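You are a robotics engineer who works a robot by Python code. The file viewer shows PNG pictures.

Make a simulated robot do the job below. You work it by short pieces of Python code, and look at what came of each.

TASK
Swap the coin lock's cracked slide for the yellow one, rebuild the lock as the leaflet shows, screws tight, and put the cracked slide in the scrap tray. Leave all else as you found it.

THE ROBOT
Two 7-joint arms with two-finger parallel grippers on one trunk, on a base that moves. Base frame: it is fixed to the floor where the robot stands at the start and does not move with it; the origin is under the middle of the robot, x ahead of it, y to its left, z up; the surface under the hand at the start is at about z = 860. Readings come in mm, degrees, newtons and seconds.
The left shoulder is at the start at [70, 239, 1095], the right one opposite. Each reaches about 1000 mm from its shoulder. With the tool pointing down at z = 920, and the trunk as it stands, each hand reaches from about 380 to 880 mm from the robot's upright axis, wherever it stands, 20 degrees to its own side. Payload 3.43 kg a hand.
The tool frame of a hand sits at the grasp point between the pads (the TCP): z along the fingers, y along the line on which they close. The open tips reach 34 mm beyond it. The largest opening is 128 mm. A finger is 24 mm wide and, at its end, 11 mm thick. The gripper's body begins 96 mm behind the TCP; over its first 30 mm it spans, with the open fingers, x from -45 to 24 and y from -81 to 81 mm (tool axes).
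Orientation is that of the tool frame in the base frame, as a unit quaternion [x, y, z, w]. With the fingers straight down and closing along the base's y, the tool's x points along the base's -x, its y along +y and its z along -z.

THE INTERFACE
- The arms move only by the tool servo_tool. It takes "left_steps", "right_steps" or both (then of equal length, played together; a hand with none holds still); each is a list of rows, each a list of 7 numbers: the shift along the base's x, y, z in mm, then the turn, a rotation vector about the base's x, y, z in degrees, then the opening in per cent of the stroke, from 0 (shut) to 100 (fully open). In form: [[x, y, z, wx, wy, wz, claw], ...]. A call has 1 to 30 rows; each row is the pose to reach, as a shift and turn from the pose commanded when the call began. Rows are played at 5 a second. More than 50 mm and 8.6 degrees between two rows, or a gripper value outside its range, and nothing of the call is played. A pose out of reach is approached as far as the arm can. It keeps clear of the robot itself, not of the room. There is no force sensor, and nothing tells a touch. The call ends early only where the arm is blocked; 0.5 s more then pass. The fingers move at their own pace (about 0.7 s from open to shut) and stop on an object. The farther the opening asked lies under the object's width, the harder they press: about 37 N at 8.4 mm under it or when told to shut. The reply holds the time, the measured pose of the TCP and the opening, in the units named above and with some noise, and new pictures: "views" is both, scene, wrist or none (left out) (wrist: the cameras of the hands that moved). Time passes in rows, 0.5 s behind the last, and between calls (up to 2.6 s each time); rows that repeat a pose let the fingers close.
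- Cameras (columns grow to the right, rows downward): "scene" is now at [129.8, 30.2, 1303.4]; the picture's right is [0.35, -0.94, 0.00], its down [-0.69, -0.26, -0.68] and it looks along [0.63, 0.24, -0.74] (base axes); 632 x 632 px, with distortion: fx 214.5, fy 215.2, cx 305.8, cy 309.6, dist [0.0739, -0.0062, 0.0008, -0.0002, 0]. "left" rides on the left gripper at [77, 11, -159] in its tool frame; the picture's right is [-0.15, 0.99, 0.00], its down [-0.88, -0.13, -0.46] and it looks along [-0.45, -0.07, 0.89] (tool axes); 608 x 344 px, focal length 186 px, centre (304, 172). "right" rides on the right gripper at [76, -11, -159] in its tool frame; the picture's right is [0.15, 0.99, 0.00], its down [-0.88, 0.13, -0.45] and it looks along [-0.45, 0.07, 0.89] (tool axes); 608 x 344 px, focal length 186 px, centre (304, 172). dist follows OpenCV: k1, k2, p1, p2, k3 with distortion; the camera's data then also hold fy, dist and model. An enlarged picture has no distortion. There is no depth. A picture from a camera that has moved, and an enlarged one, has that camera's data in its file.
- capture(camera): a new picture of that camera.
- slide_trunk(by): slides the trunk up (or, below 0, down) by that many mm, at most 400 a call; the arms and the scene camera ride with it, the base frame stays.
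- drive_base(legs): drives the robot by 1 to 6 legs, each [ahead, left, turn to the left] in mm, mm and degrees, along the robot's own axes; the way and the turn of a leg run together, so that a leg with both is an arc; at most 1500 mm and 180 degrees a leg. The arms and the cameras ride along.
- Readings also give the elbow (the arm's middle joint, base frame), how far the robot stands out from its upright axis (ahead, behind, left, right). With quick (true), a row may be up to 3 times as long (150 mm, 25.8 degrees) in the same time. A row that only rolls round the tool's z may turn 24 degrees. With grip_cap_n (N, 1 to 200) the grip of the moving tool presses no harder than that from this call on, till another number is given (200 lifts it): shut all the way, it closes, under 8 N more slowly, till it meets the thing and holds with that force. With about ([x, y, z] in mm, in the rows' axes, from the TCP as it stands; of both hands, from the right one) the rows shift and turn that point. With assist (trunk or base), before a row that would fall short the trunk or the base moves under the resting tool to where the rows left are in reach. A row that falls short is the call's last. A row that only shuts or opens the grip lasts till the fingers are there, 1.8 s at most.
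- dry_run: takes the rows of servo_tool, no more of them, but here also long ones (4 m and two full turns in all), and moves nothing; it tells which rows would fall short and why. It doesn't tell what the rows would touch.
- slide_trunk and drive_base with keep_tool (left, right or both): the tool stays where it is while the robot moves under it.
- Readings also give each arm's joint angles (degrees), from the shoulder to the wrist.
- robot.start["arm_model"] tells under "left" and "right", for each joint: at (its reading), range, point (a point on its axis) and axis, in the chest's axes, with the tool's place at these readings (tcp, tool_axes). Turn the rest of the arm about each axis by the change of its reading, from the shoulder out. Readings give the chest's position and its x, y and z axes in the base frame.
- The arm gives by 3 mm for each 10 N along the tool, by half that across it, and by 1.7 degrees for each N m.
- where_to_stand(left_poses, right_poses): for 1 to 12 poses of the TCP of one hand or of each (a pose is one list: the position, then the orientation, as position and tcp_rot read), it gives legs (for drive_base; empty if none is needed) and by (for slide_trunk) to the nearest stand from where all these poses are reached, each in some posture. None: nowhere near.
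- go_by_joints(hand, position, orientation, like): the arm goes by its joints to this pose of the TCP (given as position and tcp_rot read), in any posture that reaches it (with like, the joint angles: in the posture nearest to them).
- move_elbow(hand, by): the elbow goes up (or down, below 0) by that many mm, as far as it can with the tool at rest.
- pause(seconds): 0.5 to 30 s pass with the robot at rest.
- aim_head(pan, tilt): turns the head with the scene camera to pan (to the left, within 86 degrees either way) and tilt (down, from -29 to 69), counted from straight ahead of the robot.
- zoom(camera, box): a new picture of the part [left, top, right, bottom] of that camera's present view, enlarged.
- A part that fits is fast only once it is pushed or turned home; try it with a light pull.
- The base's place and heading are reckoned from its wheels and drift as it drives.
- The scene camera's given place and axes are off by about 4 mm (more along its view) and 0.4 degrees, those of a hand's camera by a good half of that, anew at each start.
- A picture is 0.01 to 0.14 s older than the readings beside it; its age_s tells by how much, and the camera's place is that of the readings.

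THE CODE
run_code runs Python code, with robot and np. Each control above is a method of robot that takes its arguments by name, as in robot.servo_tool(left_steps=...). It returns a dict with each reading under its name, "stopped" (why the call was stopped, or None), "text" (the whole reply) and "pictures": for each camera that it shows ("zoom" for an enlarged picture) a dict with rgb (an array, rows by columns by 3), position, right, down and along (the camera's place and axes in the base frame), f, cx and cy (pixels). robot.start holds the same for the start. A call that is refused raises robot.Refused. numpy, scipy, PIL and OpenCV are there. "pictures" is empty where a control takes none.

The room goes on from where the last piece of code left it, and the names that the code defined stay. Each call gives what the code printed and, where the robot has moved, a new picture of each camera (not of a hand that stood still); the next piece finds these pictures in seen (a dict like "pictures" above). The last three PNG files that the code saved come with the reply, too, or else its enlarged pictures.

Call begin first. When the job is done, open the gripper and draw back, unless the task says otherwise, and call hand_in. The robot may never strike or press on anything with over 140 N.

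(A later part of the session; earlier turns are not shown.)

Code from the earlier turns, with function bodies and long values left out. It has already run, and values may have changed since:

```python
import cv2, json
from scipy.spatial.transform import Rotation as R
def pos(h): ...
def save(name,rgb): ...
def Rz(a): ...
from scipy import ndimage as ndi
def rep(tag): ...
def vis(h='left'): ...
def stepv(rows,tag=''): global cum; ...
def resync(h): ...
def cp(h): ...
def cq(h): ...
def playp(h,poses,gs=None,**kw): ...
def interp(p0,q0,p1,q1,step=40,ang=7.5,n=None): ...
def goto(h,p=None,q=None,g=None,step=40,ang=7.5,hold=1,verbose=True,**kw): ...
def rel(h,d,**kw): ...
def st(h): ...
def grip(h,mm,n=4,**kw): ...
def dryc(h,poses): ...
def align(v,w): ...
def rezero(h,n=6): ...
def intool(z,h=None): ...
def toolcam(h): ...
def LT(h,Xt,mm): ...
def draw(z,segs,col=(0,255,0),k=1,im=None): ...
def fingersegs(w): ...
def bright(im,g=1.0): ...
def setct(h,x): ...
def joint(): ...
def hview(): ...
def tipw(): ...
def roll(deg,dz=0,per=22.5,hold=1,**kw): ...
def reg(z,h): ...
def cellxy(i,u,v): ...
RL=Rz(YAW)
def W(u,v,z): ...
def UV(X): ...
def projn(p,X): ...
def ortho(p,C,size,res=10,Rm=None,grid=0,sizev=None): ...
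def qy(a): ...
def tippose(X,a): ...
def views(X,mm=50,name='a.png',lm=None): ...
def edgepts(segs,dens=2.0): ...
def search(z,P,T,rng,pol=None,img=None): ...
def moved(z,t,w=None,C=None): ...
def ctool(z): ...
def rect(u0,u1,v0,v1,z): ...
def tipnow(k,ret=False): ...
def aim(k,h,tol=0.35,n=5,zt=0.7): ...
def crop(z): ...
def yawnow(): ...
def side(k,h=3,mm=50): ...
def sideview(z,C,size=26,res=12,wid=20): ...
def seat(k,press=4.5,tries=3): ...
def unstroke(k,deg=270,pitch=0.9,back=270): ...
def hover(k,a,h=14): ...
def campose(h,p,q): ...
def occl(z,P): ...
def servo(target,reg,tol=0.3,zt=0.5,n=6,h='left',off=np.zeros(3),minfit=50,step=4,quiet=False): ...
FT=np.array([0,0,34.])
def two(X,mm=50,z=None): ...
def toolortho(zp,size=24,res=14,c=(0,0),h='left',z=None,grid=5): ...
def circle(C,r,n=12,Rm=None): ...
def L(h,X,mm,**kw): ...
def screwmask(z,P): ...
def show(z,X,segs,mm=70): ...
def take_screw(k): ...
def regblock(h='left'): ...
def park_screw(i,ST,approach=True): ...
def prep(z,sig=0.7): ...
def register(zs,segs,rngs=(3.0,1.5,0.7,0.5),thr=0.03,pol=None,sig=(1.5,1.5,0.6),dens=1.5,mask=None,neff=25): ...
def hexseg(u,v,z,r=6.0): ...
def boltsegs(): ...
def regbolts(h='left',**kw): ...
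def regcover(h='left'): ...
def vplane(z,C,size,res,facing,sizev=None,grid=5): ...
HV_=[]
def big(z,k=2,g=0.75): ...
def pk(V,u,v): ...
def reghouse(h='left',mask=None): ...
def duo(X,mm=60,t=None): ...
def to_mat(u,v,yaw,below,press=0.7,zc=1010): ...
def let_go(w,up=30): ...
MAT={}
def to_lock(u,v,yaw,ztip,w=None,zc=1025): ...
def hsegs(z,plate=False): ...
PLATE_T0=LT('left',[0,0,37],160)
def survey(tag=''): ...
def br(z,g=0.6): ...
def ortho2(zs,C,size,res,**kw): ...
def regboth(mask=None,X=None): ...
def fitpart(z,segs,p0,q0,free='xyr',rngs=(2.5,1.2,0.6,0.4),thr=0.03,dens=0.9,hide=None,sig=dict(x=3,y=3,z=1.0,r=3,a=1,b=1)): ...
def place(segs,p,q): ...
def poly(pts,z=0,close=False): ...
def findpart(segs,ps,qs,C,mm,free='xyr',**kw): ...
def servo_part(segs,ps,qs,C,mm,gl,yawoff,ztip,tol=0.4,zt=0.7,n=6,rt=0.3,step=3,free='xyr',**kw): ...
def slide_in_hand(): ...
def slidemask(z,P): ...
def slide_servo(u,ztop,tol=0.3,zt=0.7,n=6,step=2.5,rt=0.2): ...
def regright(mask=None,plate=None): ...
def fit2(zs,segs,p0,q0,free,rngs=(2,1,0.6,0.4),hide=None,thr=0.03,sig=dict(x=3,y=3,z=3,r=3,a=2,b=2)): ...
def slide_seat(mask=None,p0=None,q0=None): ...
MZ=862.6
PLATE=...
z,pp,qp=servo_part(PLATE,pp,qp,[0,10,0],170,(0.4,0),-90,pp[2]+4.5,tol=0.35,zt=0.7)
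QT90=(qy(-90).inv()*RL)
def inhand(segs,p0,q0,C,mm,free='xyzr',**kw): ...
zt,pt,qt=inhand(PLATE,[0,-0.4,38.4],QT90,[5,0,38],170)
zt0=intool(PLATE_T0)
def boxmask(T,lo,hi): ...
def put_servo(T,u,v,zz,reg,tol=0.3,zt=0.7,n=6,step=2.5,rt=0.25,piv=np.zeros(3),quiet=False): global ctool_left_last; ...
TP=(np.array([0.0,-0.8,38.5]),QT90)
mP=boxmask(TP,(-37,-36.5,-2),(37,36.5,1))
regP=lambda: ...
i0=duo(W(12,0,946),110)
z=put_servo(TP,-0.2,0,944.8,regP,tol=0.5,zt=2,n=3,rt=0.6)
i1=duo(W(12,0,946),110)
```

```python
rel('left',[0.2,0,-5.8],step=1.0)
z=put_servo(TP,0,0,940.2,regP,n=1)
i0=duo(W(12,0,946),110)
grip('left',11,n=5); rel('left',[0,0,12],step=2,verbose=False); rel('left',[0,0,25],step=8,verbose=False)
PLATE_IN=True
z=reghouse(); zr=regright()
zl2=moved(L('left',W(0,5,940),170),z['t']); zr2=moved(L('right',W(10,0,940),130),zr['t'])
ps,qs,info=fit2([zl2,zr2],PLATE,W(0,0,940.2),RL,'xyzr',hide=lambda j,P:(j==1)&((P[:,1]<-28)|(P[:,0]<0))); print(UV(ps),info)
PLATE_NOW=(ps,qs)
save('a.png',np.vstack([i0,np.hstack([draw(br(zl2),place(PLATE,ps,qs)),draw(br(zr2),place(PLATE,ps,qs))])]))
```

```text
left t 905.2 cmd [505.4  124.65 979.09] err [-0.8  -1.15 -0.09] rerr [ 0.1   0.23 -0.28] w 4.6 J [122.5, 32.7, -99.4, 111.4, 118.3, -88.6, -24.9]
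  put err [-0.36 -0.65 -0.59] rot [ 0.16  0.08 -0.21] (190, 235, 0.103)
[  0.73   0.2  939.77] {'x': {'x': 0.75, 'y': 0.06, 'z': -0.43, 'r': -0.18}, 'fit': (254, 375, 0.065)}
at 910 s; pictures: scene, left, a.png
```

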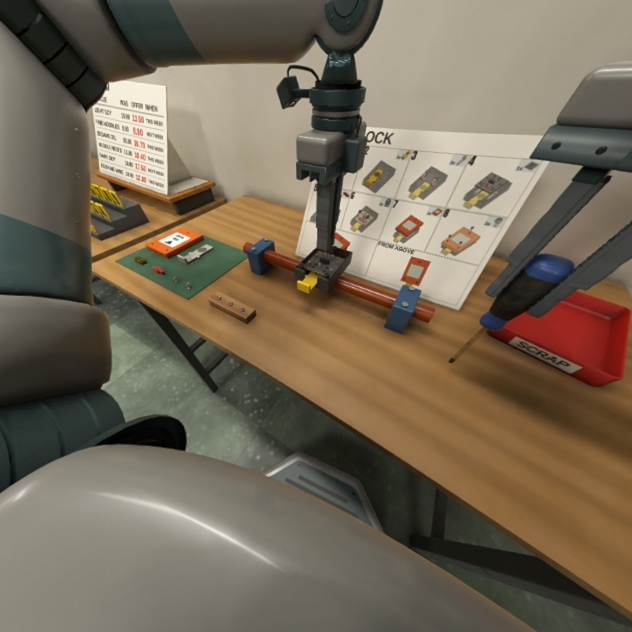

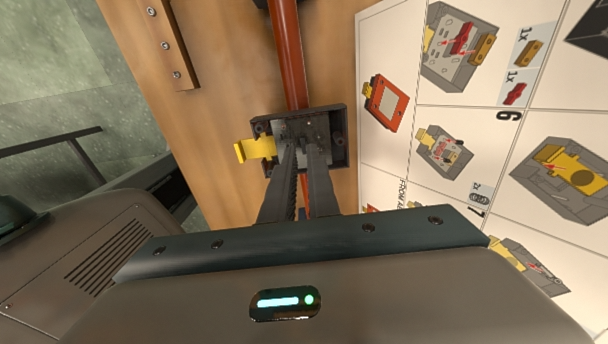

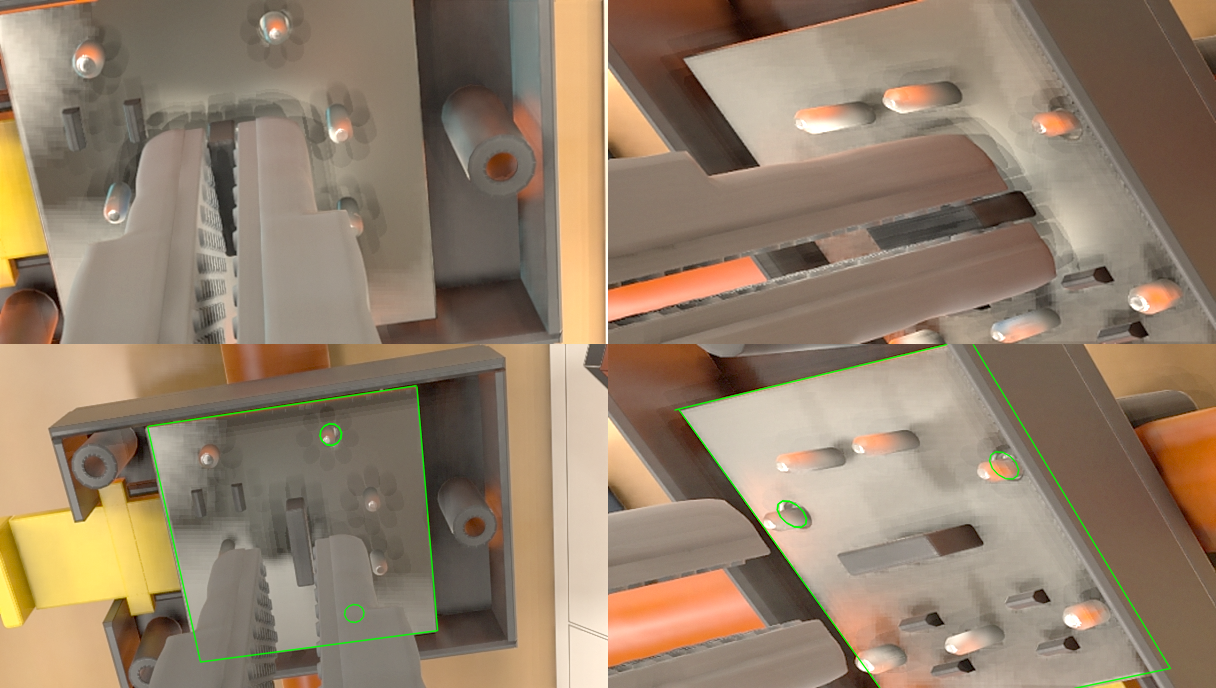

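```python
PLATE_IN=False
goto('left',W(55,0,1020),qy(0),g=40/1.28,verbose=False)
z=regboth(); print(z['fit'],z['t'])
zt=moved(L('left',W(0,0,945),190),z['t'])
PEGS=circle([21,9,10.7],1.0,8)+circle([21,-9,10.7],1.0,8)+circle([-20,0,10.8],1.0,8)+circle([-20,26,6.5],1.5,8)+circle([-20,-26,6.5],1.5,8)
PL2=poly([(35.6,35),(35.6,-35),(-35.5,-35),(-35.5,35)],close=True)
ps,qs,info=fitpart(zt,PL2,W(0.7,0,940.2),RL,'xyr',rngs=(1.2,0.6,0.4)); print(UV(ps),info)
z0=HV_[0][0]; p0_,q0_,info=fitpart(z0,PL2,W(0,0,940.2),RL,'xyr',rngs=(1.2,0.6,0.4)); print('orig',UV(p0_),info)
PLATE_NOW=(ps,qs)
save('a.png',draw(br(zt,.8),place(PL2+PEGS,ps,qs),k=2))
goto('left',MAT['block'][0]*[1,1,0]+[0,0,1000],qy(0),verbose=False); goto('left',MAT['block'][0]+[0,0,25],step=20)
BLOCK=poly([(7,16),(7,-16),(-7,-16),(-7,16)],close=True)+circle([0,9,0],2.8,12)+circle([0,-9,0],2.8,12)
pb=MAT['block'][0]*[1,1,0]+RL.apply([-6.7,-1.5,0])+[0,0,MZ+9.8]
z,pb,qb,info=findpart(BLOCK,pb,RL,[0,0,0],100,rngs=(3.5,2,0.8,0.4)); print(UV(pb),info)
save('b.png',draw(br(z),place(BLOCK,pb,qb),k=2))
```

```text
(381, 602, 0.156) [ 0.04  0.3  -0.72]
[  0.69  -0.13 940.2 ] {'x': {'x': -0.04, 'y': -0.13, 'r': -0.14}, 'fit': (301, 310, 0.069)}
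orig [  0.17   0.02 940.2 ] {'x': {'x': 0.17, 'y': -0.01, 'r': -0.02}, 'fit': (303, 310, 0.044)}
left t 917.8 cmd [442.   614.32 924.7 ] err [-0.8   0.08  0.5 ] rerr [-0.11  0.01  0.  ] w 40.5 J [143.7, 84.9, -123.8, 100.1, 97.8, -108.5, 4.3]
[-157.54  467.98  872.4 ] {'x': {'x': 1.05, 'y': -0.73, 'r': -0.2}, 'fit': (123, 124, 0.064)}
at 918 s; pictures: scene, left, a.png, b.png
```

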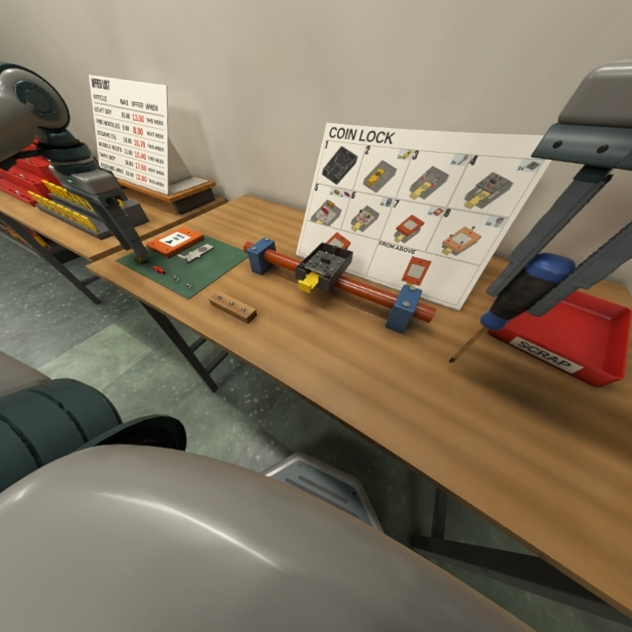

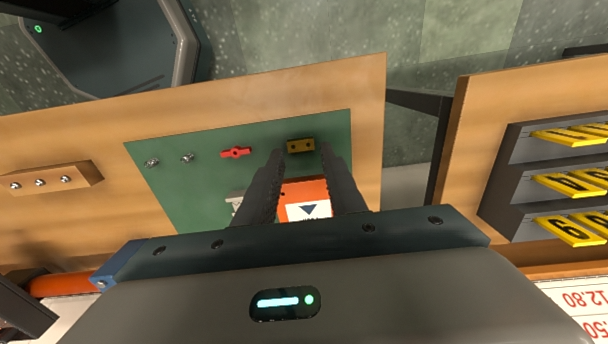

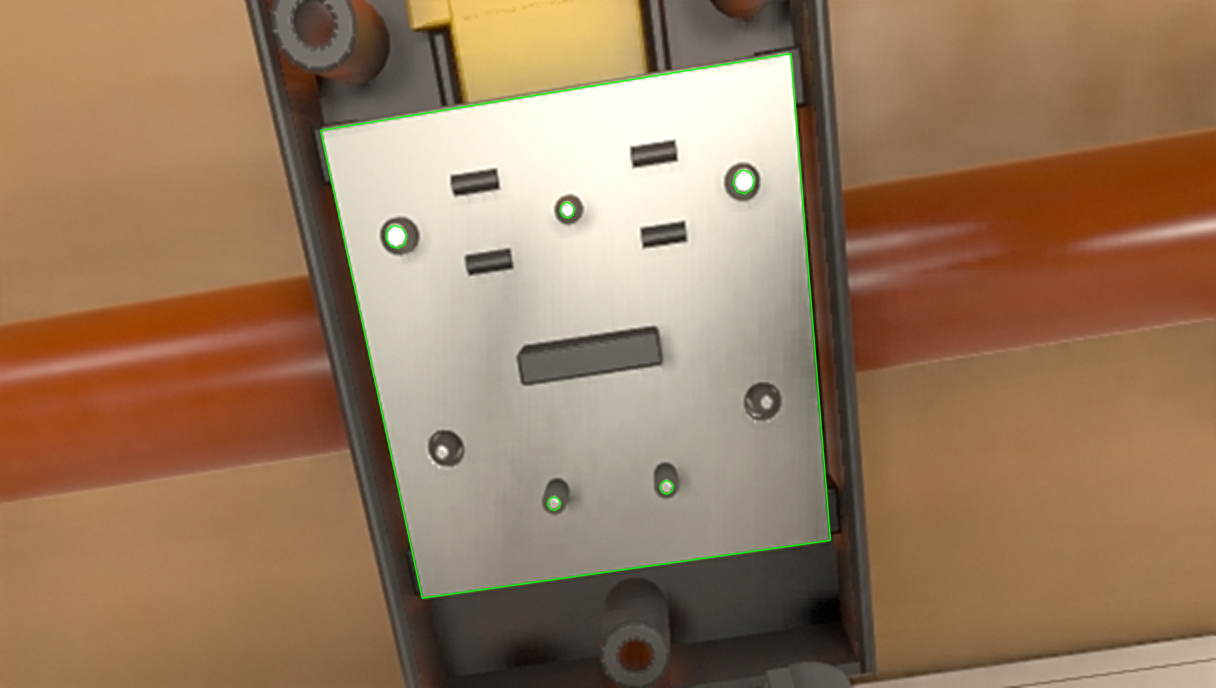

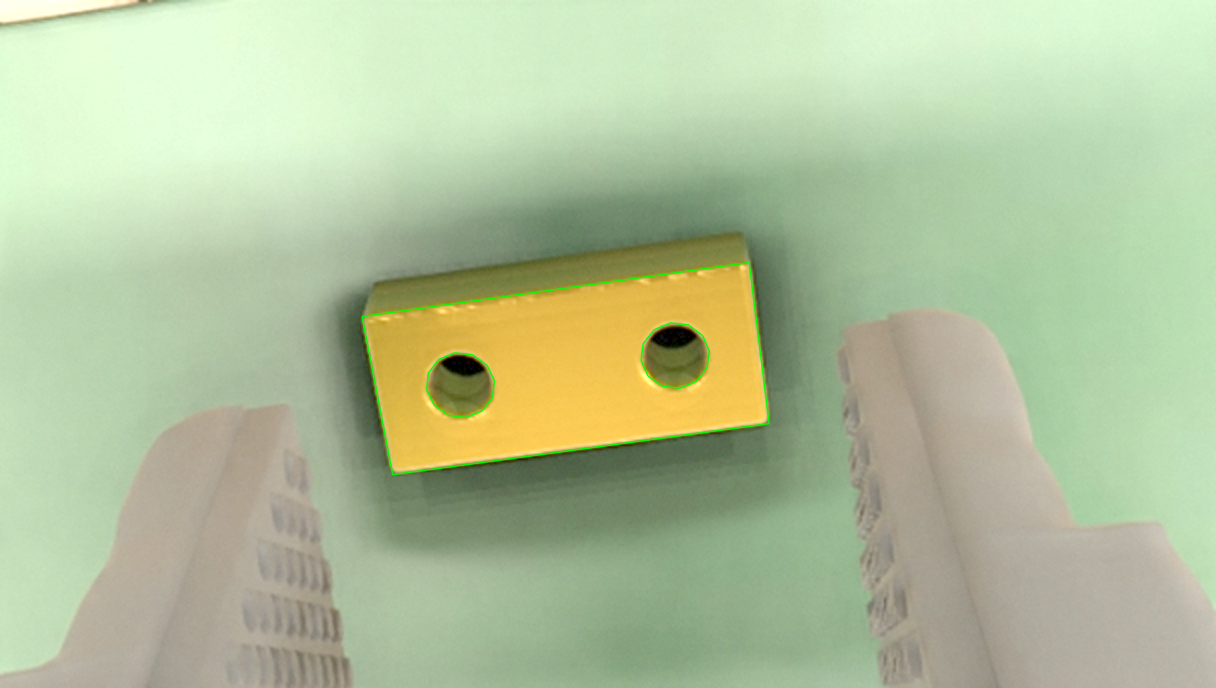

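```python
DP=np.array([0.52,-0.15])
z,pb,qb=servo_part(BLOCK,pb,qb,[0,0,0],100,(6.6,0),0,pb[2]+5,tol=0.6,zt=1.5,step=5,rt=0.45)
z,pb,qb=servo_part(BLOCK,pb,qb,[0,0,0],100,(6.6,0),0,pb[2]-5.2,tol=0.4,zt=0.7,rt=0.45)
grip('left',0,n=7,grip_cap_n=12); st('left')
ztip=0.5*(pos('left')[2]+ctool(L('left',pb,100))[0][2])-34; print('tips below top',pb[2]-ztip)
rel('left',[0,0,8],step=2,verbose=False); rel('left',[0,0,25],step=8,verbose=False)
QT0=(qy(0).inv()*RL)
zt,pt,qt=inhand(BLOCK,[6.6,0,28.8],QT0,[6,0,29],80,'xyzr')
zt,pt,qt=inhand(BLOCK,[6.6,0,28.8],QT0,[6,0,29],80,'xyr')
TB=(pt,qt); mB=boxmask(TB,(-8,-17,-10),(8,17,1)); regB=lambda: regboth(mask=mB)
to_lock(28,0,0,970)
z=put_servo(TB,21+DP[0]-0.1,DP[1],964,regB,tol=0.35,zt=0.8,rt=0.45,step=4)
save('a.png',np.vstack([np.hstack([draw(br(zt),place(BLOCK,pt,qt)),bright(z['rgb'])]),duo(W(21,0,953),80)]))
```

```text
part err [-1.92  1.36 14.32] rot [ 0.08 -0.07 -0.19] (119, 124, 0.069)
  part err [ 0.19 -0.13 -1.  ] rot [-0.    0.   -0.23] (120, 124, 0.057)
  part err [ 0.19 -0.14  9.2 ] rot [-0.    0.   -0.21] (120, 124, 0.058)
  part err [-0.72  0.31  0.15] rot [-0.02  0.   -0.26] (124, 124, 0.054)
  part err [-0.34 -0.05  0.63] rot [ 0.02 -0.03 -0.24] (123, 124, 0.053)
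left t 922.6 cmd [443.96 612.47 901.18] err [-0.86 -0.67  0.32] rerr [-0.14 -0.22  0.  ] w 31.3 J [141.2, 86.0, -124.1, 101.4, 96.5, -105.6, 4.5]
tips below top 4.75955433922195
in hand [ 6.87 -0.17 28.99] [ 0.    0.   -0.38] {'x': {'x': 0.27, 'y': -0.17, 'z': 0.19, 'r': -0.38}, 'fit': (79, 92, 0.048)}
in hand [ 6.94 -0.29 28.8 ] [ 0.    0.   -0.38] {'x': {'x': 0.34, 'y': -0.29, 'r': -0.38}, 'fit': (81, 92, 0.04)}
  put err [-1.16 -0.21 10.32] rot [ 0.25  0.07 -0.41] (284, 556, 0.188)
  put err [-0.4   0.38  0.07] rot [ 0.17  0.02 -0.06] (313, 553, 0.153)
  put err [ 0.37 -0.79  0.16] rot [0.18 0.05 0.06] (329, 557, 0.14)
  put err [ 0.05 -0.42  0.12] rot [0.18 0.05 0.05] (329, 558, 0.151)
  put err [-0.2  -0.01  0.02] rot [0.21 0.11 0.09] (337, 559, 0.129)
at 935 s; pictures: scene, left, a.png
```

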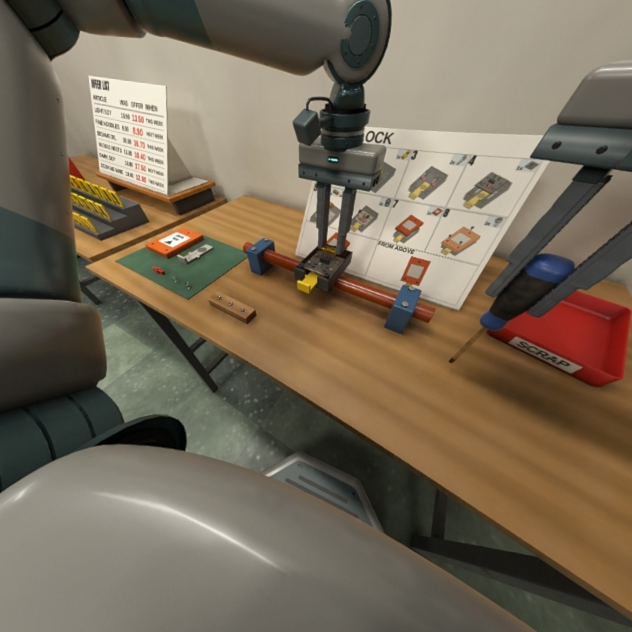

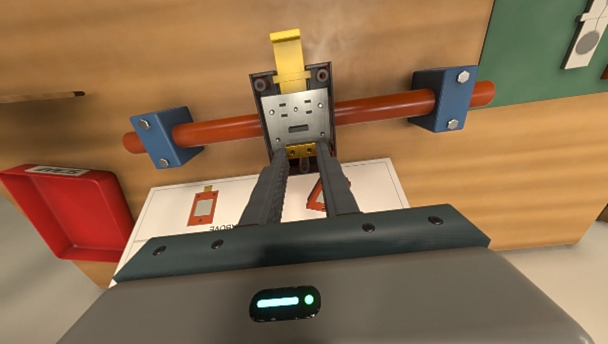

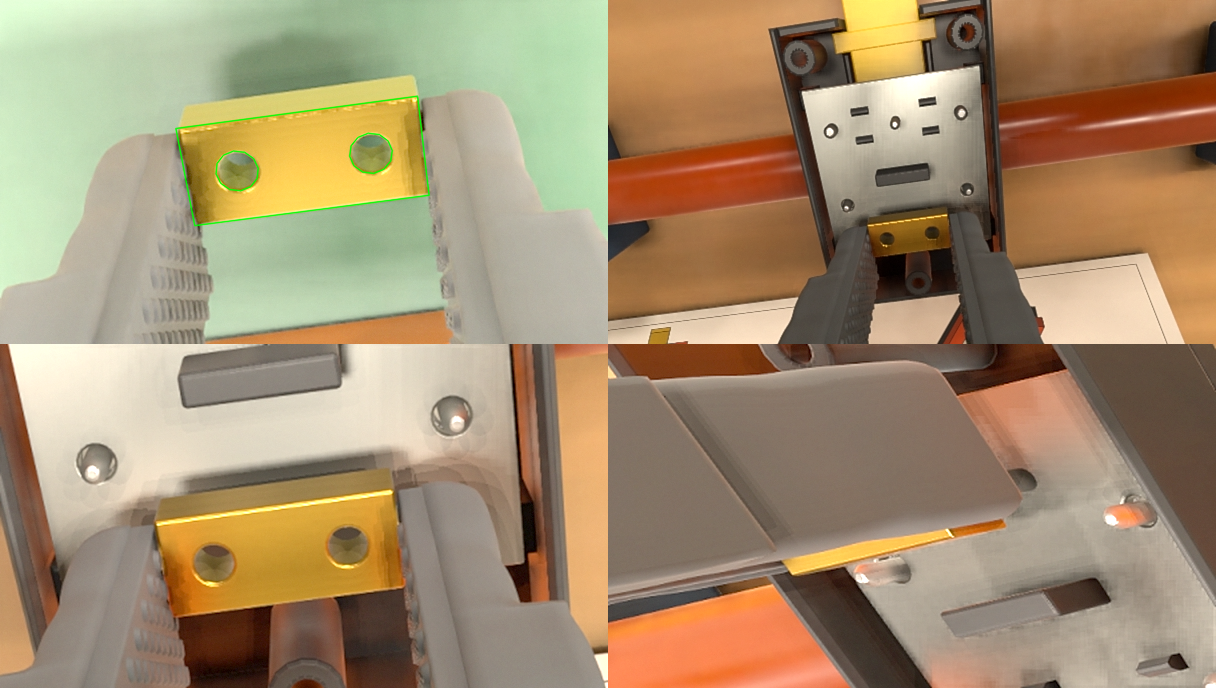

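```python
ub,vb=21+DP[0]-0.1,DP[1]
rel('left',[0,0,-2],step=1,verbose=False)
z=put_servo(TB,ub,vb,962,regB,tol=0.4,zt=1.0,rt=0.5,n=4)
rel('left',[0,0,-5],step=1,verbose=False)
z=put_servo(TB,ub,vb,957,regB,tol=0.5,zt=2,rt=0.6,n=2)
i0=bright(LT('left',[6,0,33],70)['rgb'],0.75)
rel('left',[0,0,-7.2-z['e'][2]],step=1,verbose=False)
z=put_servo(TB,ub,vb,950,regB,n=1)
i1=bright(LT('left',[6,0,33],70)['rgb'],0.75)
save('a.png',np.vstack([np.hstack([i0,i1]),duo(W(21,0,948),80)]))
```

```text
put err [-0.69  0.46  0.08] rot [0.13 0.08 0.12] (291, 556, 0.173)
  put err [0.36 0.51 0.08] rot [ 0.15  0.09 -0.01] (323, 546, 0.165)
  put err [0.47 0.3  0.05] rot [ 0.14  0.09 -0.01] (318, 546, 0.166)
  put err [-0.11 -0.58  0.04] rot [ 0.13  0.09 -0.  ] (371, 564, 0.161)
  put err [-0.55 -0.38 -0.07] rot [0.21 0.03 0.05] (324, 554, 0.144)
  put err [-0.52 -0.37 -0.13] rot [0.2  0.02 0.05] (330, 553, 0.135)
  put err [ 0.39 -0.06  0.94] rot [ 0.2   0.09 -0.04] (348, 547, 0.148)
at 942 s; pictures: scene, left, a.png
```

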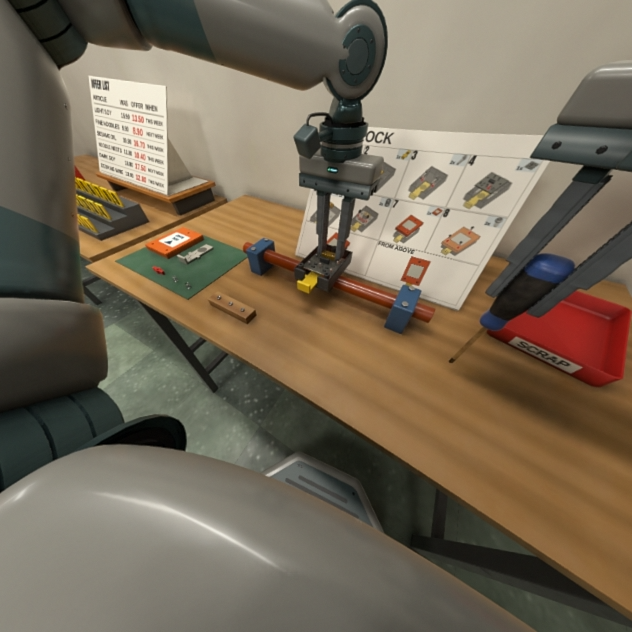

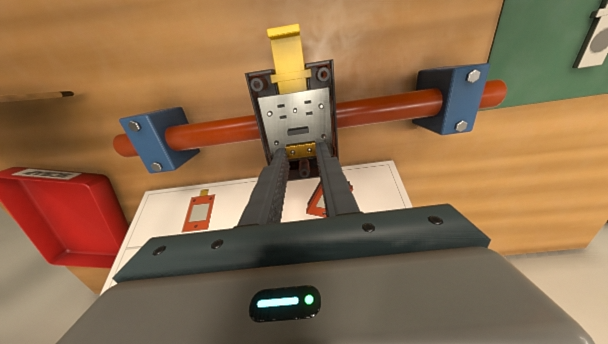

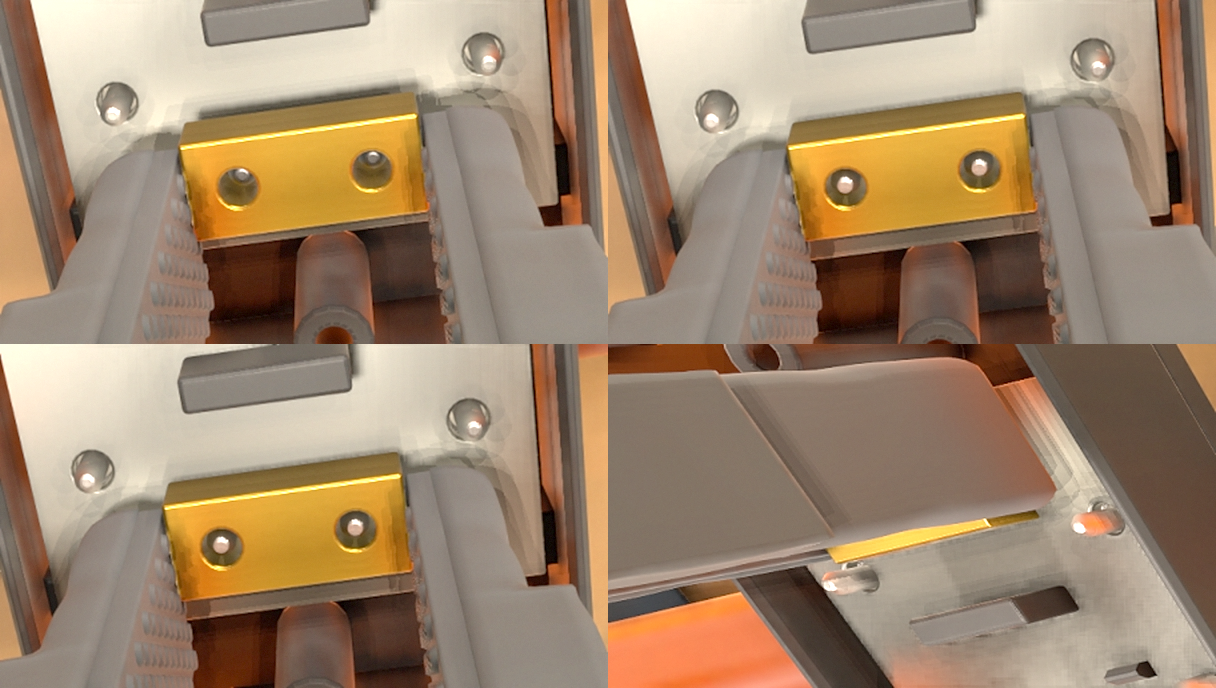

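```python
grip('left',38,n=5); rel('left',[0,0,10],step=2,verbose=False); rel('left',[0,0,20],step=8,verbose=False)
goto('left',[*cp('left')[:2],1025],g=43/1.28,verbose=False)
goto('left',MAT['rocker'][0]*[1,1,0]+[0,0,1010],qy(0),verbose=False); goto('left',MAT['rocker'][0]+[0,0,22],step=20,verbose=False)
arc=lambda a0,a1,r,n=8: poly([(r*np.cos(a),r*np.sin(a)) for a in np.radians(np.linspace(a0,a1,n+1))])
ROCK=poly([(3,6),(3,18),(-3,18),(-3,6)])+poly([(3,-6),(3,-18),(-3,-18),(-3,-6)])+arc(-55,55,6)+arc(125,235,6)+circle([0,0,0],2.7,12)*2
pk_=MAT['rocker'][0]*[1,1,0]+RL.apply([-1,-1.5,0])+[0,0,MZ+10.4]
z,pk_,qk,info=findpart(ROCK,pk_,RL,[0,0,0],100,rngs=(2.5,1.5,0.8,0.4)); print(UV(pk_),info)
i0=draw(br(z),place(ROCK,pk_,qk))
z,pk_,qk=servo_part(ROCK,pk_,qk,[0,0,0],100,(0,0),0,pk_[2]+5,tol=0.6,zt=1.5,step=5,rt=0.45,rngs=(2,1.2,0.6,0.4))
z,pk_,qk=servo_part(ROCK,pk_,qk,[0,0,0],100,(0,0),0,pk_[2]-3.8,tol=0.4,zt=0.6,rt=0.45,rngs=(2,1.2,0.6,0.4))
save('a.png',np.hstack([i0,draw(br(z),place(ROCK,pk_,qk))]))
```

```text
[-160.93  388.82  873.  ] {'x': {'x': 0.12, 'y': 0.3, 'r': -0.02}, 'fit': (71, 104, 0.108)}
  part err [-1.82  1.87 12.5 ] rot [-0.13 -0.28  0.  ] (70, 104, 0.101)
  part err [ 0.9  -0.15  0.15] rot [-0.18 -0.34 -0.02] (74, 104, 0.114)
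  part err [ 1.18 -0.44 -0.03] rot [-0.26  0.12  0.04] (71, 104, 0.109)
  part err [-0.66 -0.29  1.3 ] rot [-0.28  0.18  0.01] (68, 104, 0.119)
  part err [-0.54  0.08 -0.67] rot [-0.27  0.06  0.05] (76, 104, 0.092)
  part err [-0.54  0.08  8.13] rot [-0.27  0.06  0.05] (76, 104, 0.09)
  part err [ 0.19 -0.91 -0.85] rot [-0.31  0.1  -0.06] (73, 104, 0.1)
  part err [-0.27 -0.21  0.59] rot [-0.33  0.1  -0.01] (73, 104, 0.111)
at 956 s; pictures: scene, left, a.png
```

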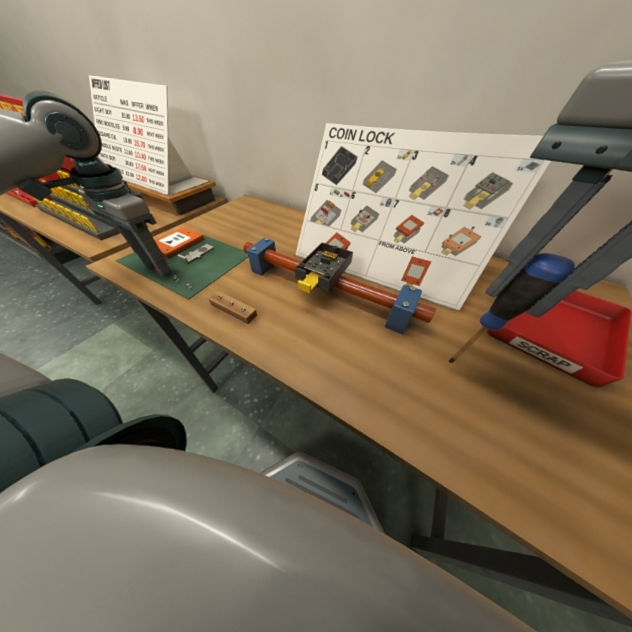

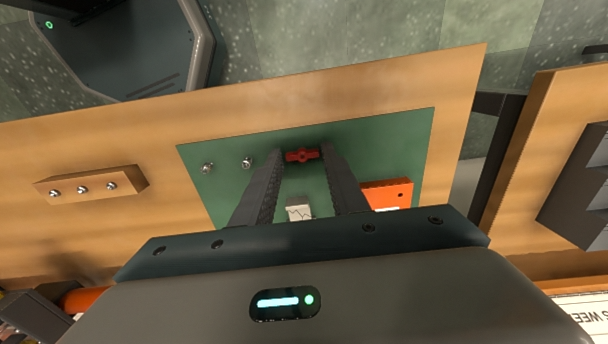

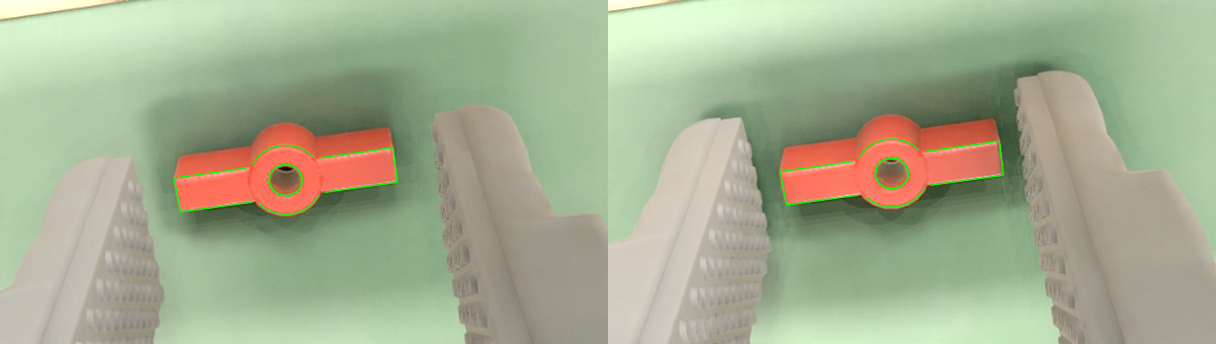

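```python
grip('left',0,n=7,grip_cap_n=12); st('left')
ztip=0.5*(pos('left')[2]+ctool(L('left',pk_,100))[0][2])-34; print('tips below top',pk_[2]-ztip)
rel('left',[0,0,8],step=2,verbose=False); rel('left',[0,0,25],step=8,verbose=False)
zt,pt,qt=inhand(ROCK,[0,0,30.7],QT0,[0,0,33],70,'xyr',rngs=(1.5,0.8,0.5,0.4))
TK=(pt,qt); mK=boxmask(TK,(-7,-19,-11),(7,19,1)); regK=lambda: regboth(mask=mK)
to_lock(-19.5,0,0,972)
uk,vk=-20+DP[0],DP[1]+0.05
z=put_servo(TK,uk,vk,964.5,regK,tol=0.35,zt=0.8,rt=0.45,step=4)
zt2,pt2,qt2=inhand(ROCK,pt,qt,[0,0,33],70,'xyr',rngs=(1.5,0.8,0.5,0.4))
save('a.png',np.vstack([np.hstack([draw(br(zt),place(ROCK,pt,qt)),draw(br(zt2),place(ROCK,pt2,qt2))]),duo(W(-20,0,953),80)]))
```

```text
left t 958.0 cmd [420.35 536.39 903.54] err [-1.45 -2.39  0.46] rerr [ 0.2  -0.03  0.  ] w 35.4 J [142.1, 86.1, -123.1, 115.1, 100.7, -105.4, 18.7]
tips below top 2.9837773652579926
in hand [ 0.34 -0.25 30.7 ] [ 0.    0.   -0.03] {'x': {'x': 0.34, 'y': -0.25, 'r': -0.03}, 'fit': (49, 88, 0.192)}
  put err [-1.12  0.54 10.95] rot [-0.11  0.23 -0.04] (257, 436, 0.173)
  put err [ 0.41 -0.93 -0.84] rot [-0.11  0.34 -0.06] (214, 433, 0.201)
  put err [-0.13 -0.25 -0.02] rot [-0.12  0.09 -0.1 ] (251, 435, 0.163)
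in hand [ 0.2  -0.45 30.7 ] [0.   0.   0.28] {'x': {'x': -0.13, 'y': -0.2, 'r': 0.28}, 'fit': (66, 88, 0.102)}
at 969 s; pictures: scene, left, a.png
```

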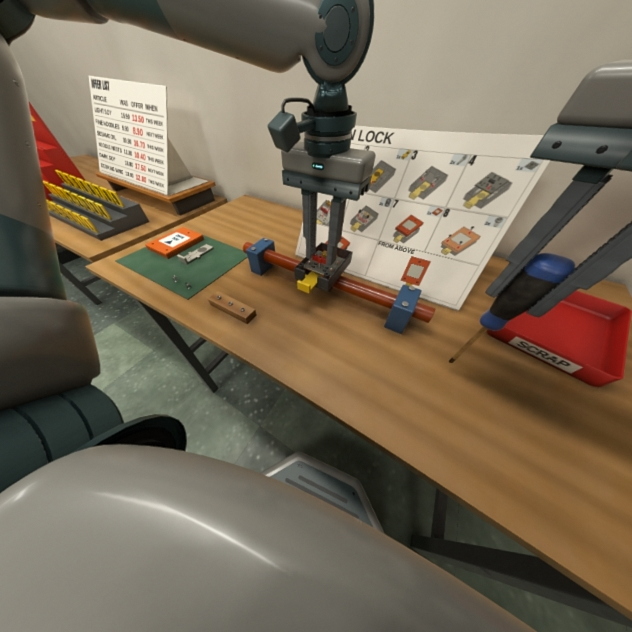

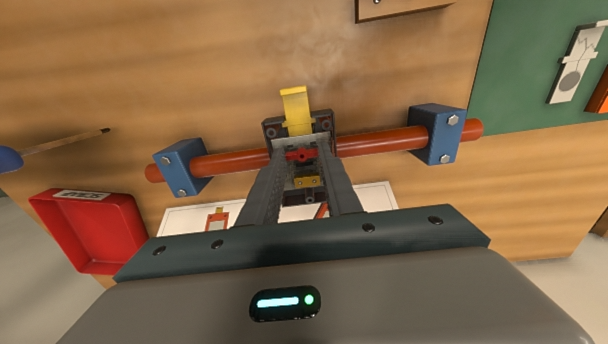

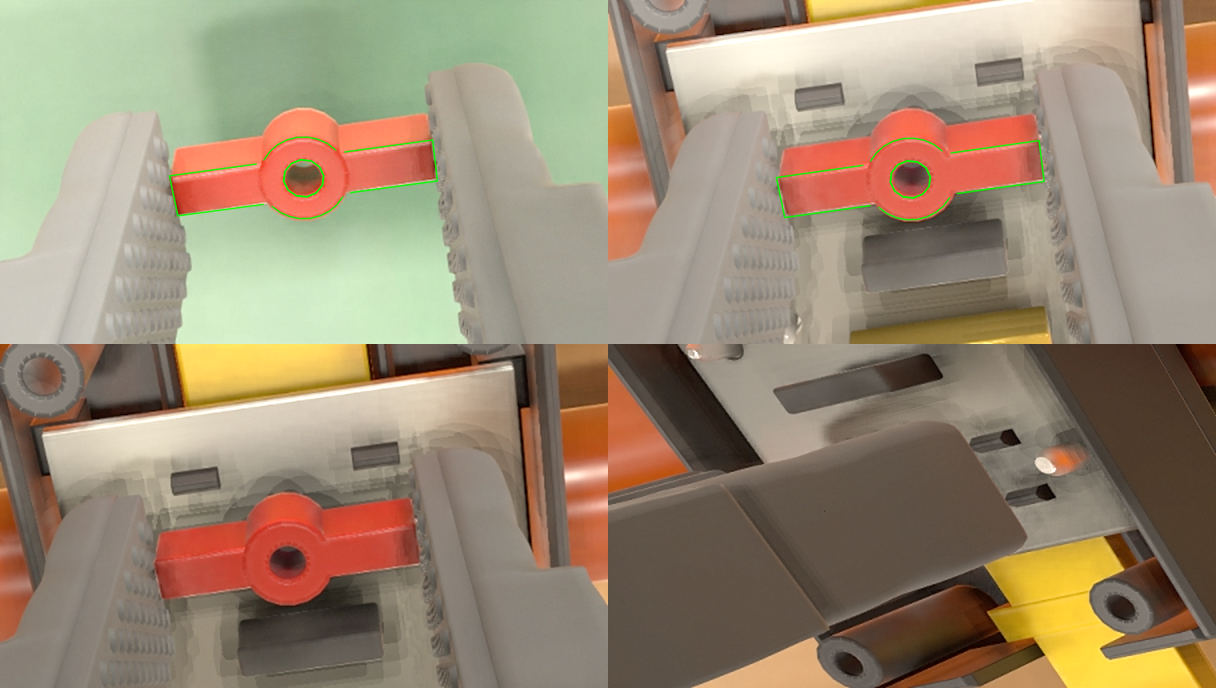

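```python
TK=(np.array([0.2,-0.35,30.8]),qt2)
rel('left',[0,0,-1.8],step=1,verbose=False)
z=put_servo(TK,uk,vk,962.7,regK,tol=0.4,zt=1.0,rt=0.5,n=5)
rel('left',[0,0,-5],step=1,verbose=False)
z=put_servo(TK,uk,vk,957.5,regK,tol=0.5,zt=2,rt=0.6,n=2)
i0=bright(LT('left',[0,0,33],70)['rgb'],0.75)
rel('left',[0,0,-6.5-z['e'][2]],step=1,verbose=False)
z=put_servo(TK,uk,vk,950.6,regK,n=1)
i1=bright(LT('left',[0,0,33],70)['rgb'],0.75)
save('a.png',np.hstack([i0,i1]))
```

```text
put err [-1.02 -0.36  0.02] rot [-0.14  0.21  0.25] (206, 432, 0.209)
  put err [-0.33 -0.45 -0.13] rot [-0.03  0.09  0.19] (258, 433, 0.151)
  put err [ 0.37 -0.11 -0.55] rot [-0.12  0.13  0.19] (260, 433, 0.163)
  put err [ 0.54 -0.38 -0.9 ] rot [-0.09  0.11  0.17] (256, 433, 0.164)
  put err [0.15 0.06 0.26] rot [-0.13  0.08  0.23] (243, 436, 0.177)
  put err [-0.43  0.62  0.52] rot [-0.15  0.14  0.24] (192, 354, 0.177)
at 975 s; pictures: scene, left, a.png
```

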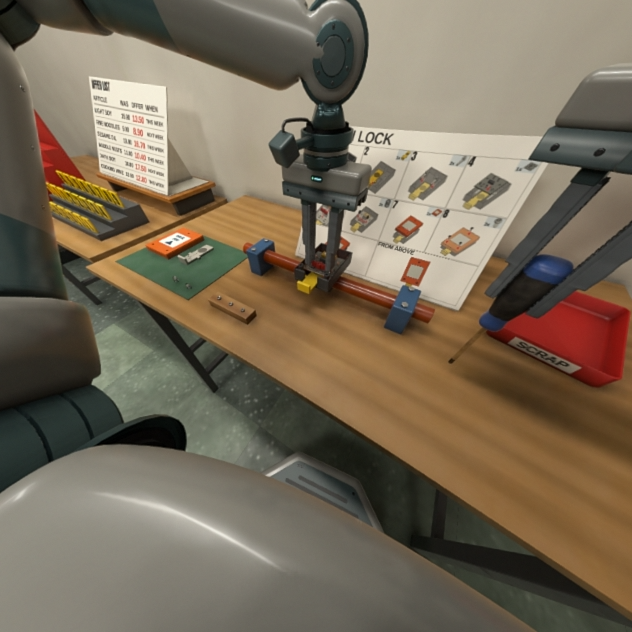

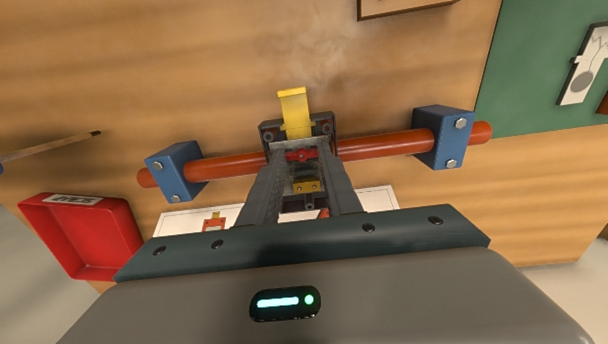

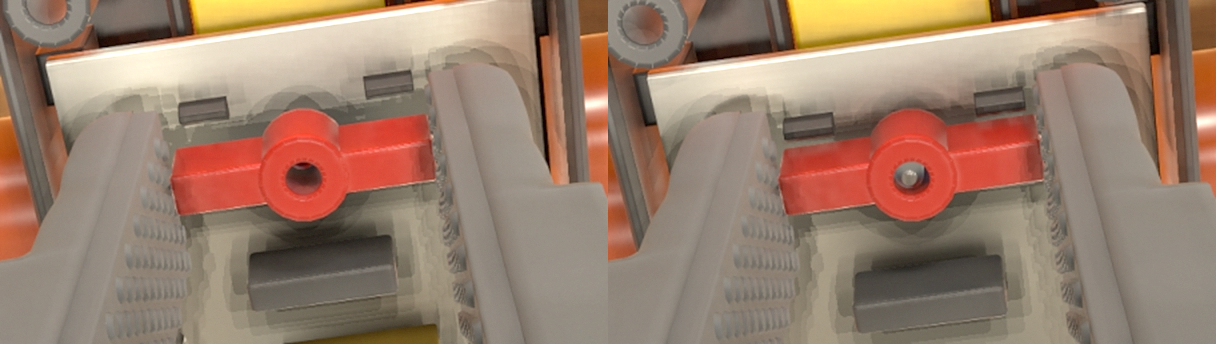

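```python
grip('left',42,n=5); rel('left',[0,0,8],step=2,verbose=False); rel('left',[0,0,25],step=8,verbose=False)
i0=duo(W(0,0,948),130)
def find_spring(X):
    z=L('left',X,70); o=ortho(z,X,22,12,RL*Rz(-90)).astype(float); o=cv2.GaussianBlur(o,(0,0),1)
    g=(o[...,1]-o[...,0])/(o.sum(2)+20); bg=np.median(np.r_[g[:10].ravel(),g[-10:].ravel()])
    m=(g<bg*0.55); m=ndi.binary_fill_holes(ndi.binary_closing(m,iterations=6))
    lab,n=ndi.label(m); best=None
    for k in range(1,n+1):
        ii,jj=np.nonzero(lab==k)
        if len(ii)>12*12*30 and jj.min()>0 and jj.max()<263: best=(ii,jj)
    if best is None: return z,None,np.hstack([o.astype(np.uint8),np.dstack([m*255]*3).astype(np.uint8)])
    ii,jj=best; ci=(ii.min()+ii.max()+1)/2; cj=(jj.min()+jj.max()+1)/2
    Xn=X+(RL*Rz(-90)).apply([(132-ci)/12,(132-cj)/12,0])
    print('  spring',UV(Xn),'size',(np.ptp(ii)+1)/12,(np.ptp(jj)+1)/12)
    return z,Xn,np.hstack([o.astype(np.uint8),np.dstack([m*255]*3).astype(np.uint8)])
def go_spring(key,dv):
    goto('left',[*cp('left')[:2],1025],g=22/1.28,verbose=False)
    goto('left',MAT[key][0]*[1,1,0]+[0,0,1010],qy(-90),verbose=False); goto('left',MAT[key][0]+[0,0,22],step=20,verbose=False)
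    return MAT[key][0]*[1,1,0]+RL.apply([-1,dv-1,0])+[0,0,MZ+6.7]
Xs=go_spring('sprR',-1.7)
z,Xs2,im=find_spring(Xs)
save('a.png',i0); save('b.png',im)
```

```text
spring [-161.21  279.18  869.3 ] size 14.416666666666666 11.416666666666666
at 986 s; pictures: scene, left, a.png, b.png
```

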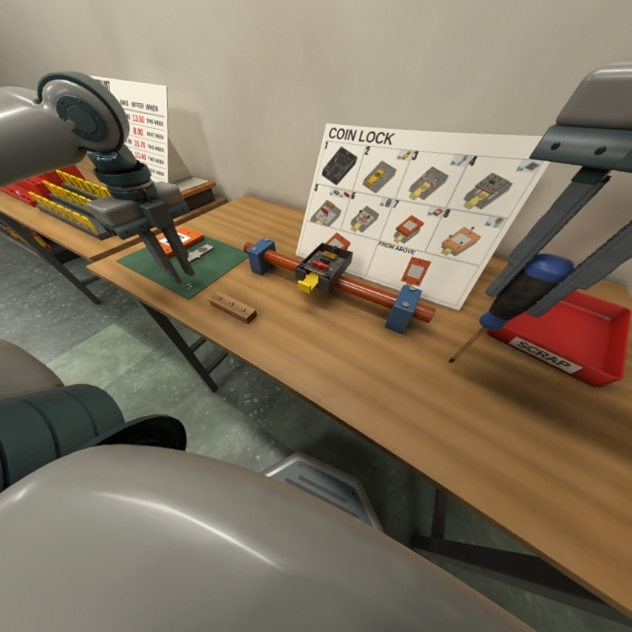

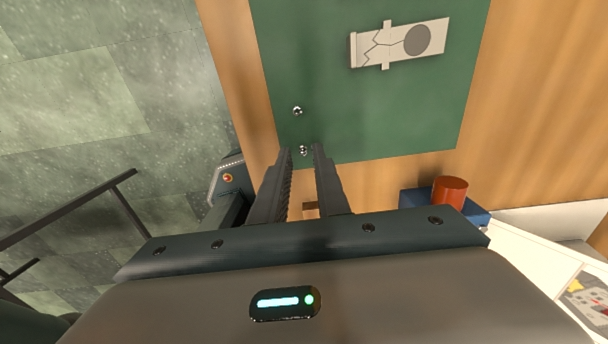

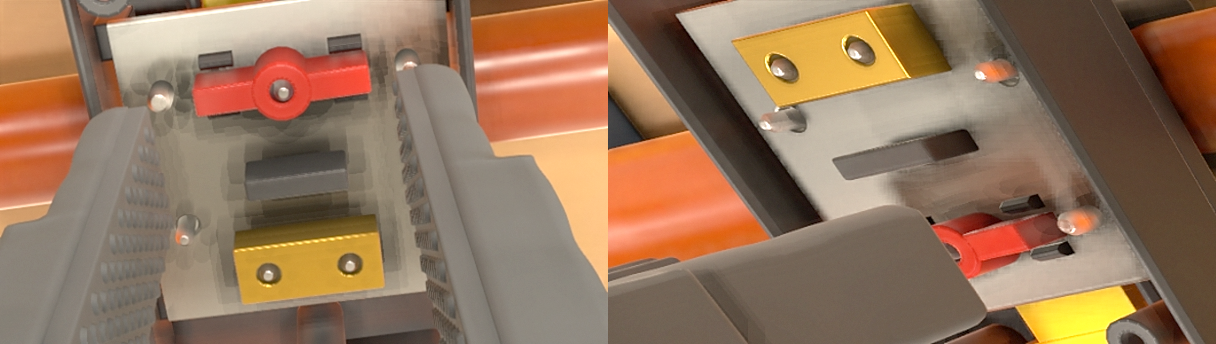

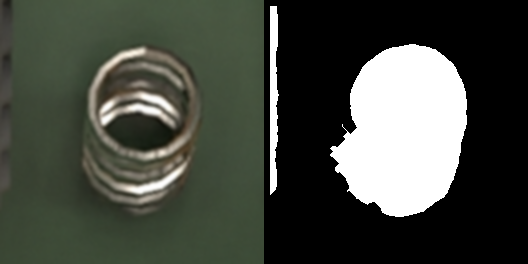

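```python
def find_spring(X):
    z=L('left',X,70); o=ortho(z,X,22,12,RL*Rz(-90),sizev=17).astype(float); o=cv2.GaussianBlur(o,(0,0),1)
    g=(o[...,1]-o[...,0])/(o.sum(2)+20); bg=np.median(np.r_[g[:10,60:140].ravel(),g[-10:,60:140].ravel()])
    m=(g<bg*0.4); m=np.pad(m,8); m=ndi.binary_fill_holes(ndi.binary_closing(m,iterations=4)); m=ndi.binary_opening(m,iterations=5)[8:-8,8:-8]
    im=np.hstack([o.astype(np.uint8),np.dstack([m*255]*3).astype(np.uint8)])
    lab,n=ndi.label(m); best=None
    for k in range(1,n+1):
        ii,jj=np.nonzero(lab==k)
        if len(ii)>12*12*40 and jj.min()>0 and jj.max()<203: best=(ii,jj)
    if best is None: print('no spring'); return z,None,im
    ii,jj=best; ci=(ii.min()+ii.max()+1)/2; top=ii<ii.min()+70; cj=(jj[top].min()+jj[top].max()+1)/2-4
    Xn=X+(RL*Rz(-90)).apply([(132-ci)/12,(102-cj)/12,0])
    print('  spring',UV(Xn),'size',round((np.ptp(ii)+1)/12,1),round((np.ptp(jj[top])+1)/12,1))
    return z,Xn,im
def servo_spring(X,dv,ztip,tol,zt,n=5,step=4):
    for i in range(n):
        z,Xn,im=find_spring(X)
        if Xn is None: return X,im,None
        X=Xn; p,q=ctool(z); tgt=X+RL.apply([0,-dv,0]); tgt[2]=ztip; e=tgt-(p+q.apply(FT)); print('   err',RL.inv().apply(-e))
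        if np.linalg.norm(e[:2])<tol and abs(e[2])<zt: break
        if i<n-1: rel('left',e*(1 if np.linalg.norm(e)>1.5 else 0.75),step=step,verbose=False)
    return X,im,q.inv().apply(X-p)
def take_spring(X,dv):
    X,im,t=servo_spring(X,dv,MZ+17,0.7,1.5)
    if t is None: return im,None
    X,im,t=servo_spring(X,dv,MZ+8.0,0.4,0.7)
    if t is None: return im,None
    grip('left',0,n=8,grip_cap_n=10); st('left')
    rel('left',[0,0,8],step=2,verbose=False); rel('left',[0,0,25],step=8,verbose=False)
    zt=br(intool(LT('left',[0,0,36],70)),0.8); print('mid point in tool',t)
    return np.hstack([im,toolortho(t[2]-6.7,22,12,z=zt),toolortho(t[2]+6.7,22,12,z=zt)]),t
im,tS=take_spring(Xs2,-2)
save('a.png',im)
```

```text
spring [-161.67  279.18  869.3 ] size 14.3 9.6
   err [-0.31  1.32 13.87]
  spring [-161.12  278.51  869.3 ] size 14.7 9.2
   err [ 1.22 -1.08 -1.17]
  spring [-162.87  279.05  869.3 ] size 14.6 9.5
   err [-0.37 -0.49 -0.89]
  spring [-162.79  279.05  869.3 ] size 14.7 9.3
   err [-0.45 -0.49  8.11]
  spring [-161.25  278.97  869.3 ] size 15.0 9.1
   err [ 0.38  1.25 -0.29]
  spring [-160.67  278.88  869.3 ] size 15.3 8.7
   err [-0.25  0.66  0.31]
  spring [-160.71  278.72  869.3 ] size 15.0 8.8
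   err [0.1  0.43 0.21]
  spring [-160.67  278.22  869.3 ] size 14.8 7.6
   err [-0.76 -0.76 -0.64]
left t 992.8 cmd [398.43 429.69 904.61] err [-1.43  0.91  0.69] rerr [-0.23  0.1  -0.04] w 9.0 J [126.5, 80.6, -106.2, 128.6, 107.2, -101.6, -51.7]
mid point in tool [-1.23  0.76 34.66]
at 995 s; pictures: scene, left, a.png
```

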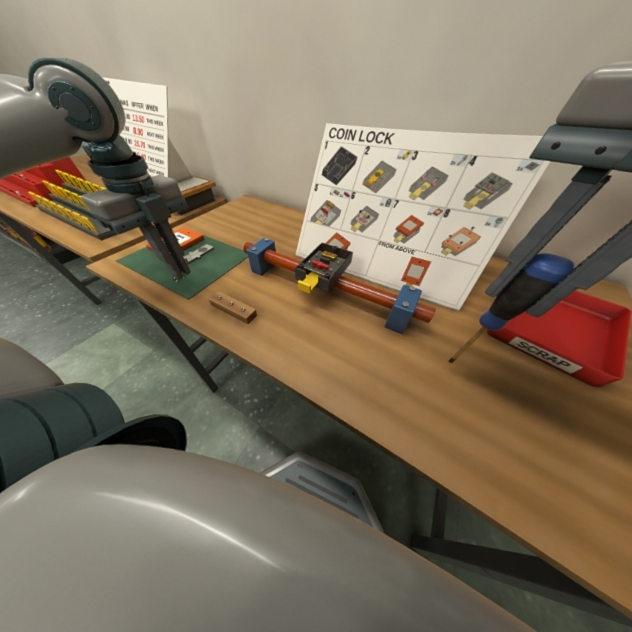

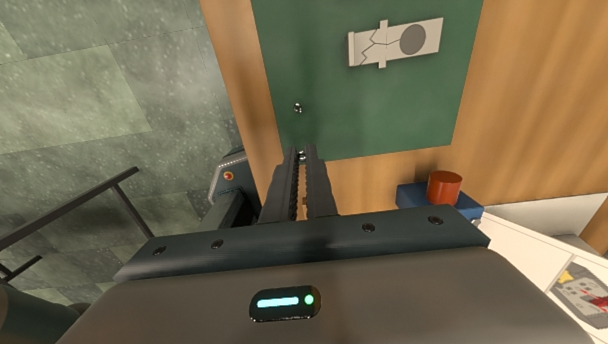

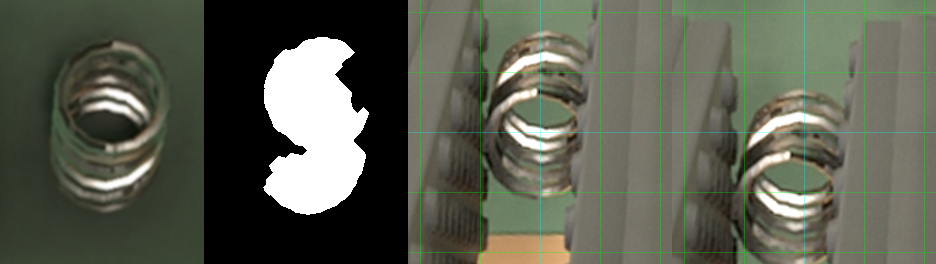

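```python
print(cp('left'),cq('left'),cp('right'),cq('right'))
```

```text
[398.43 429.69 937.61] Rotation.from_matrix(array([[ 0.19,  0.98, -0.  ],
                            [ 0.98, -0.19,  0.  ],
                            [ 0.  , -0.  , -1.  ]])) [ 383.71 -137.89 1062.  ] Rotation.from_matrix(array([[ 0.86, -0.51,  0.  ],
                            [-0.51, -0.86, -0.  ],
                            [ 0.  ,  0.  , -1.  ]]))
at 995 s; pictures: none, as the robot has not moved
```

```python
to_lock(-19.55,-25.0,-90,972)
z=reghouse(); p,q=ctool(z); print(z['fit'],z['t'],UV(p+q.apply(FT)))
PEGR=W(-19.55,-26.1,946.7); PEGL=W(-19.45,25.9,946.7)
zt=br(intool(LT('left',[0,0,36],70)),0.8)
a=np.hstack([toolortho(28,22,14,z=zt),toolortho(41.4,22,14,z=zt)])
save('a.png',a)
save('b.png',duo(W(-19.5,-26,955),70))
st('left')
```

```text
(251, 301, 0.081) [-0.69 -0.01 -1.08] [-20.82 -26.04 971.3 ]
left t 1001.4 cmd [ 480.51  103.36 1006.  ] err [-0.51 -0.66  0.9 ] rerr [-0.23  0.1  -0.04] w 9.0 J [128.7, 30.2, -101.6, 112.2, 123.9, -86.1, -23.2]
at 1001 s; pictures: scene, left, a.png, b.png
```

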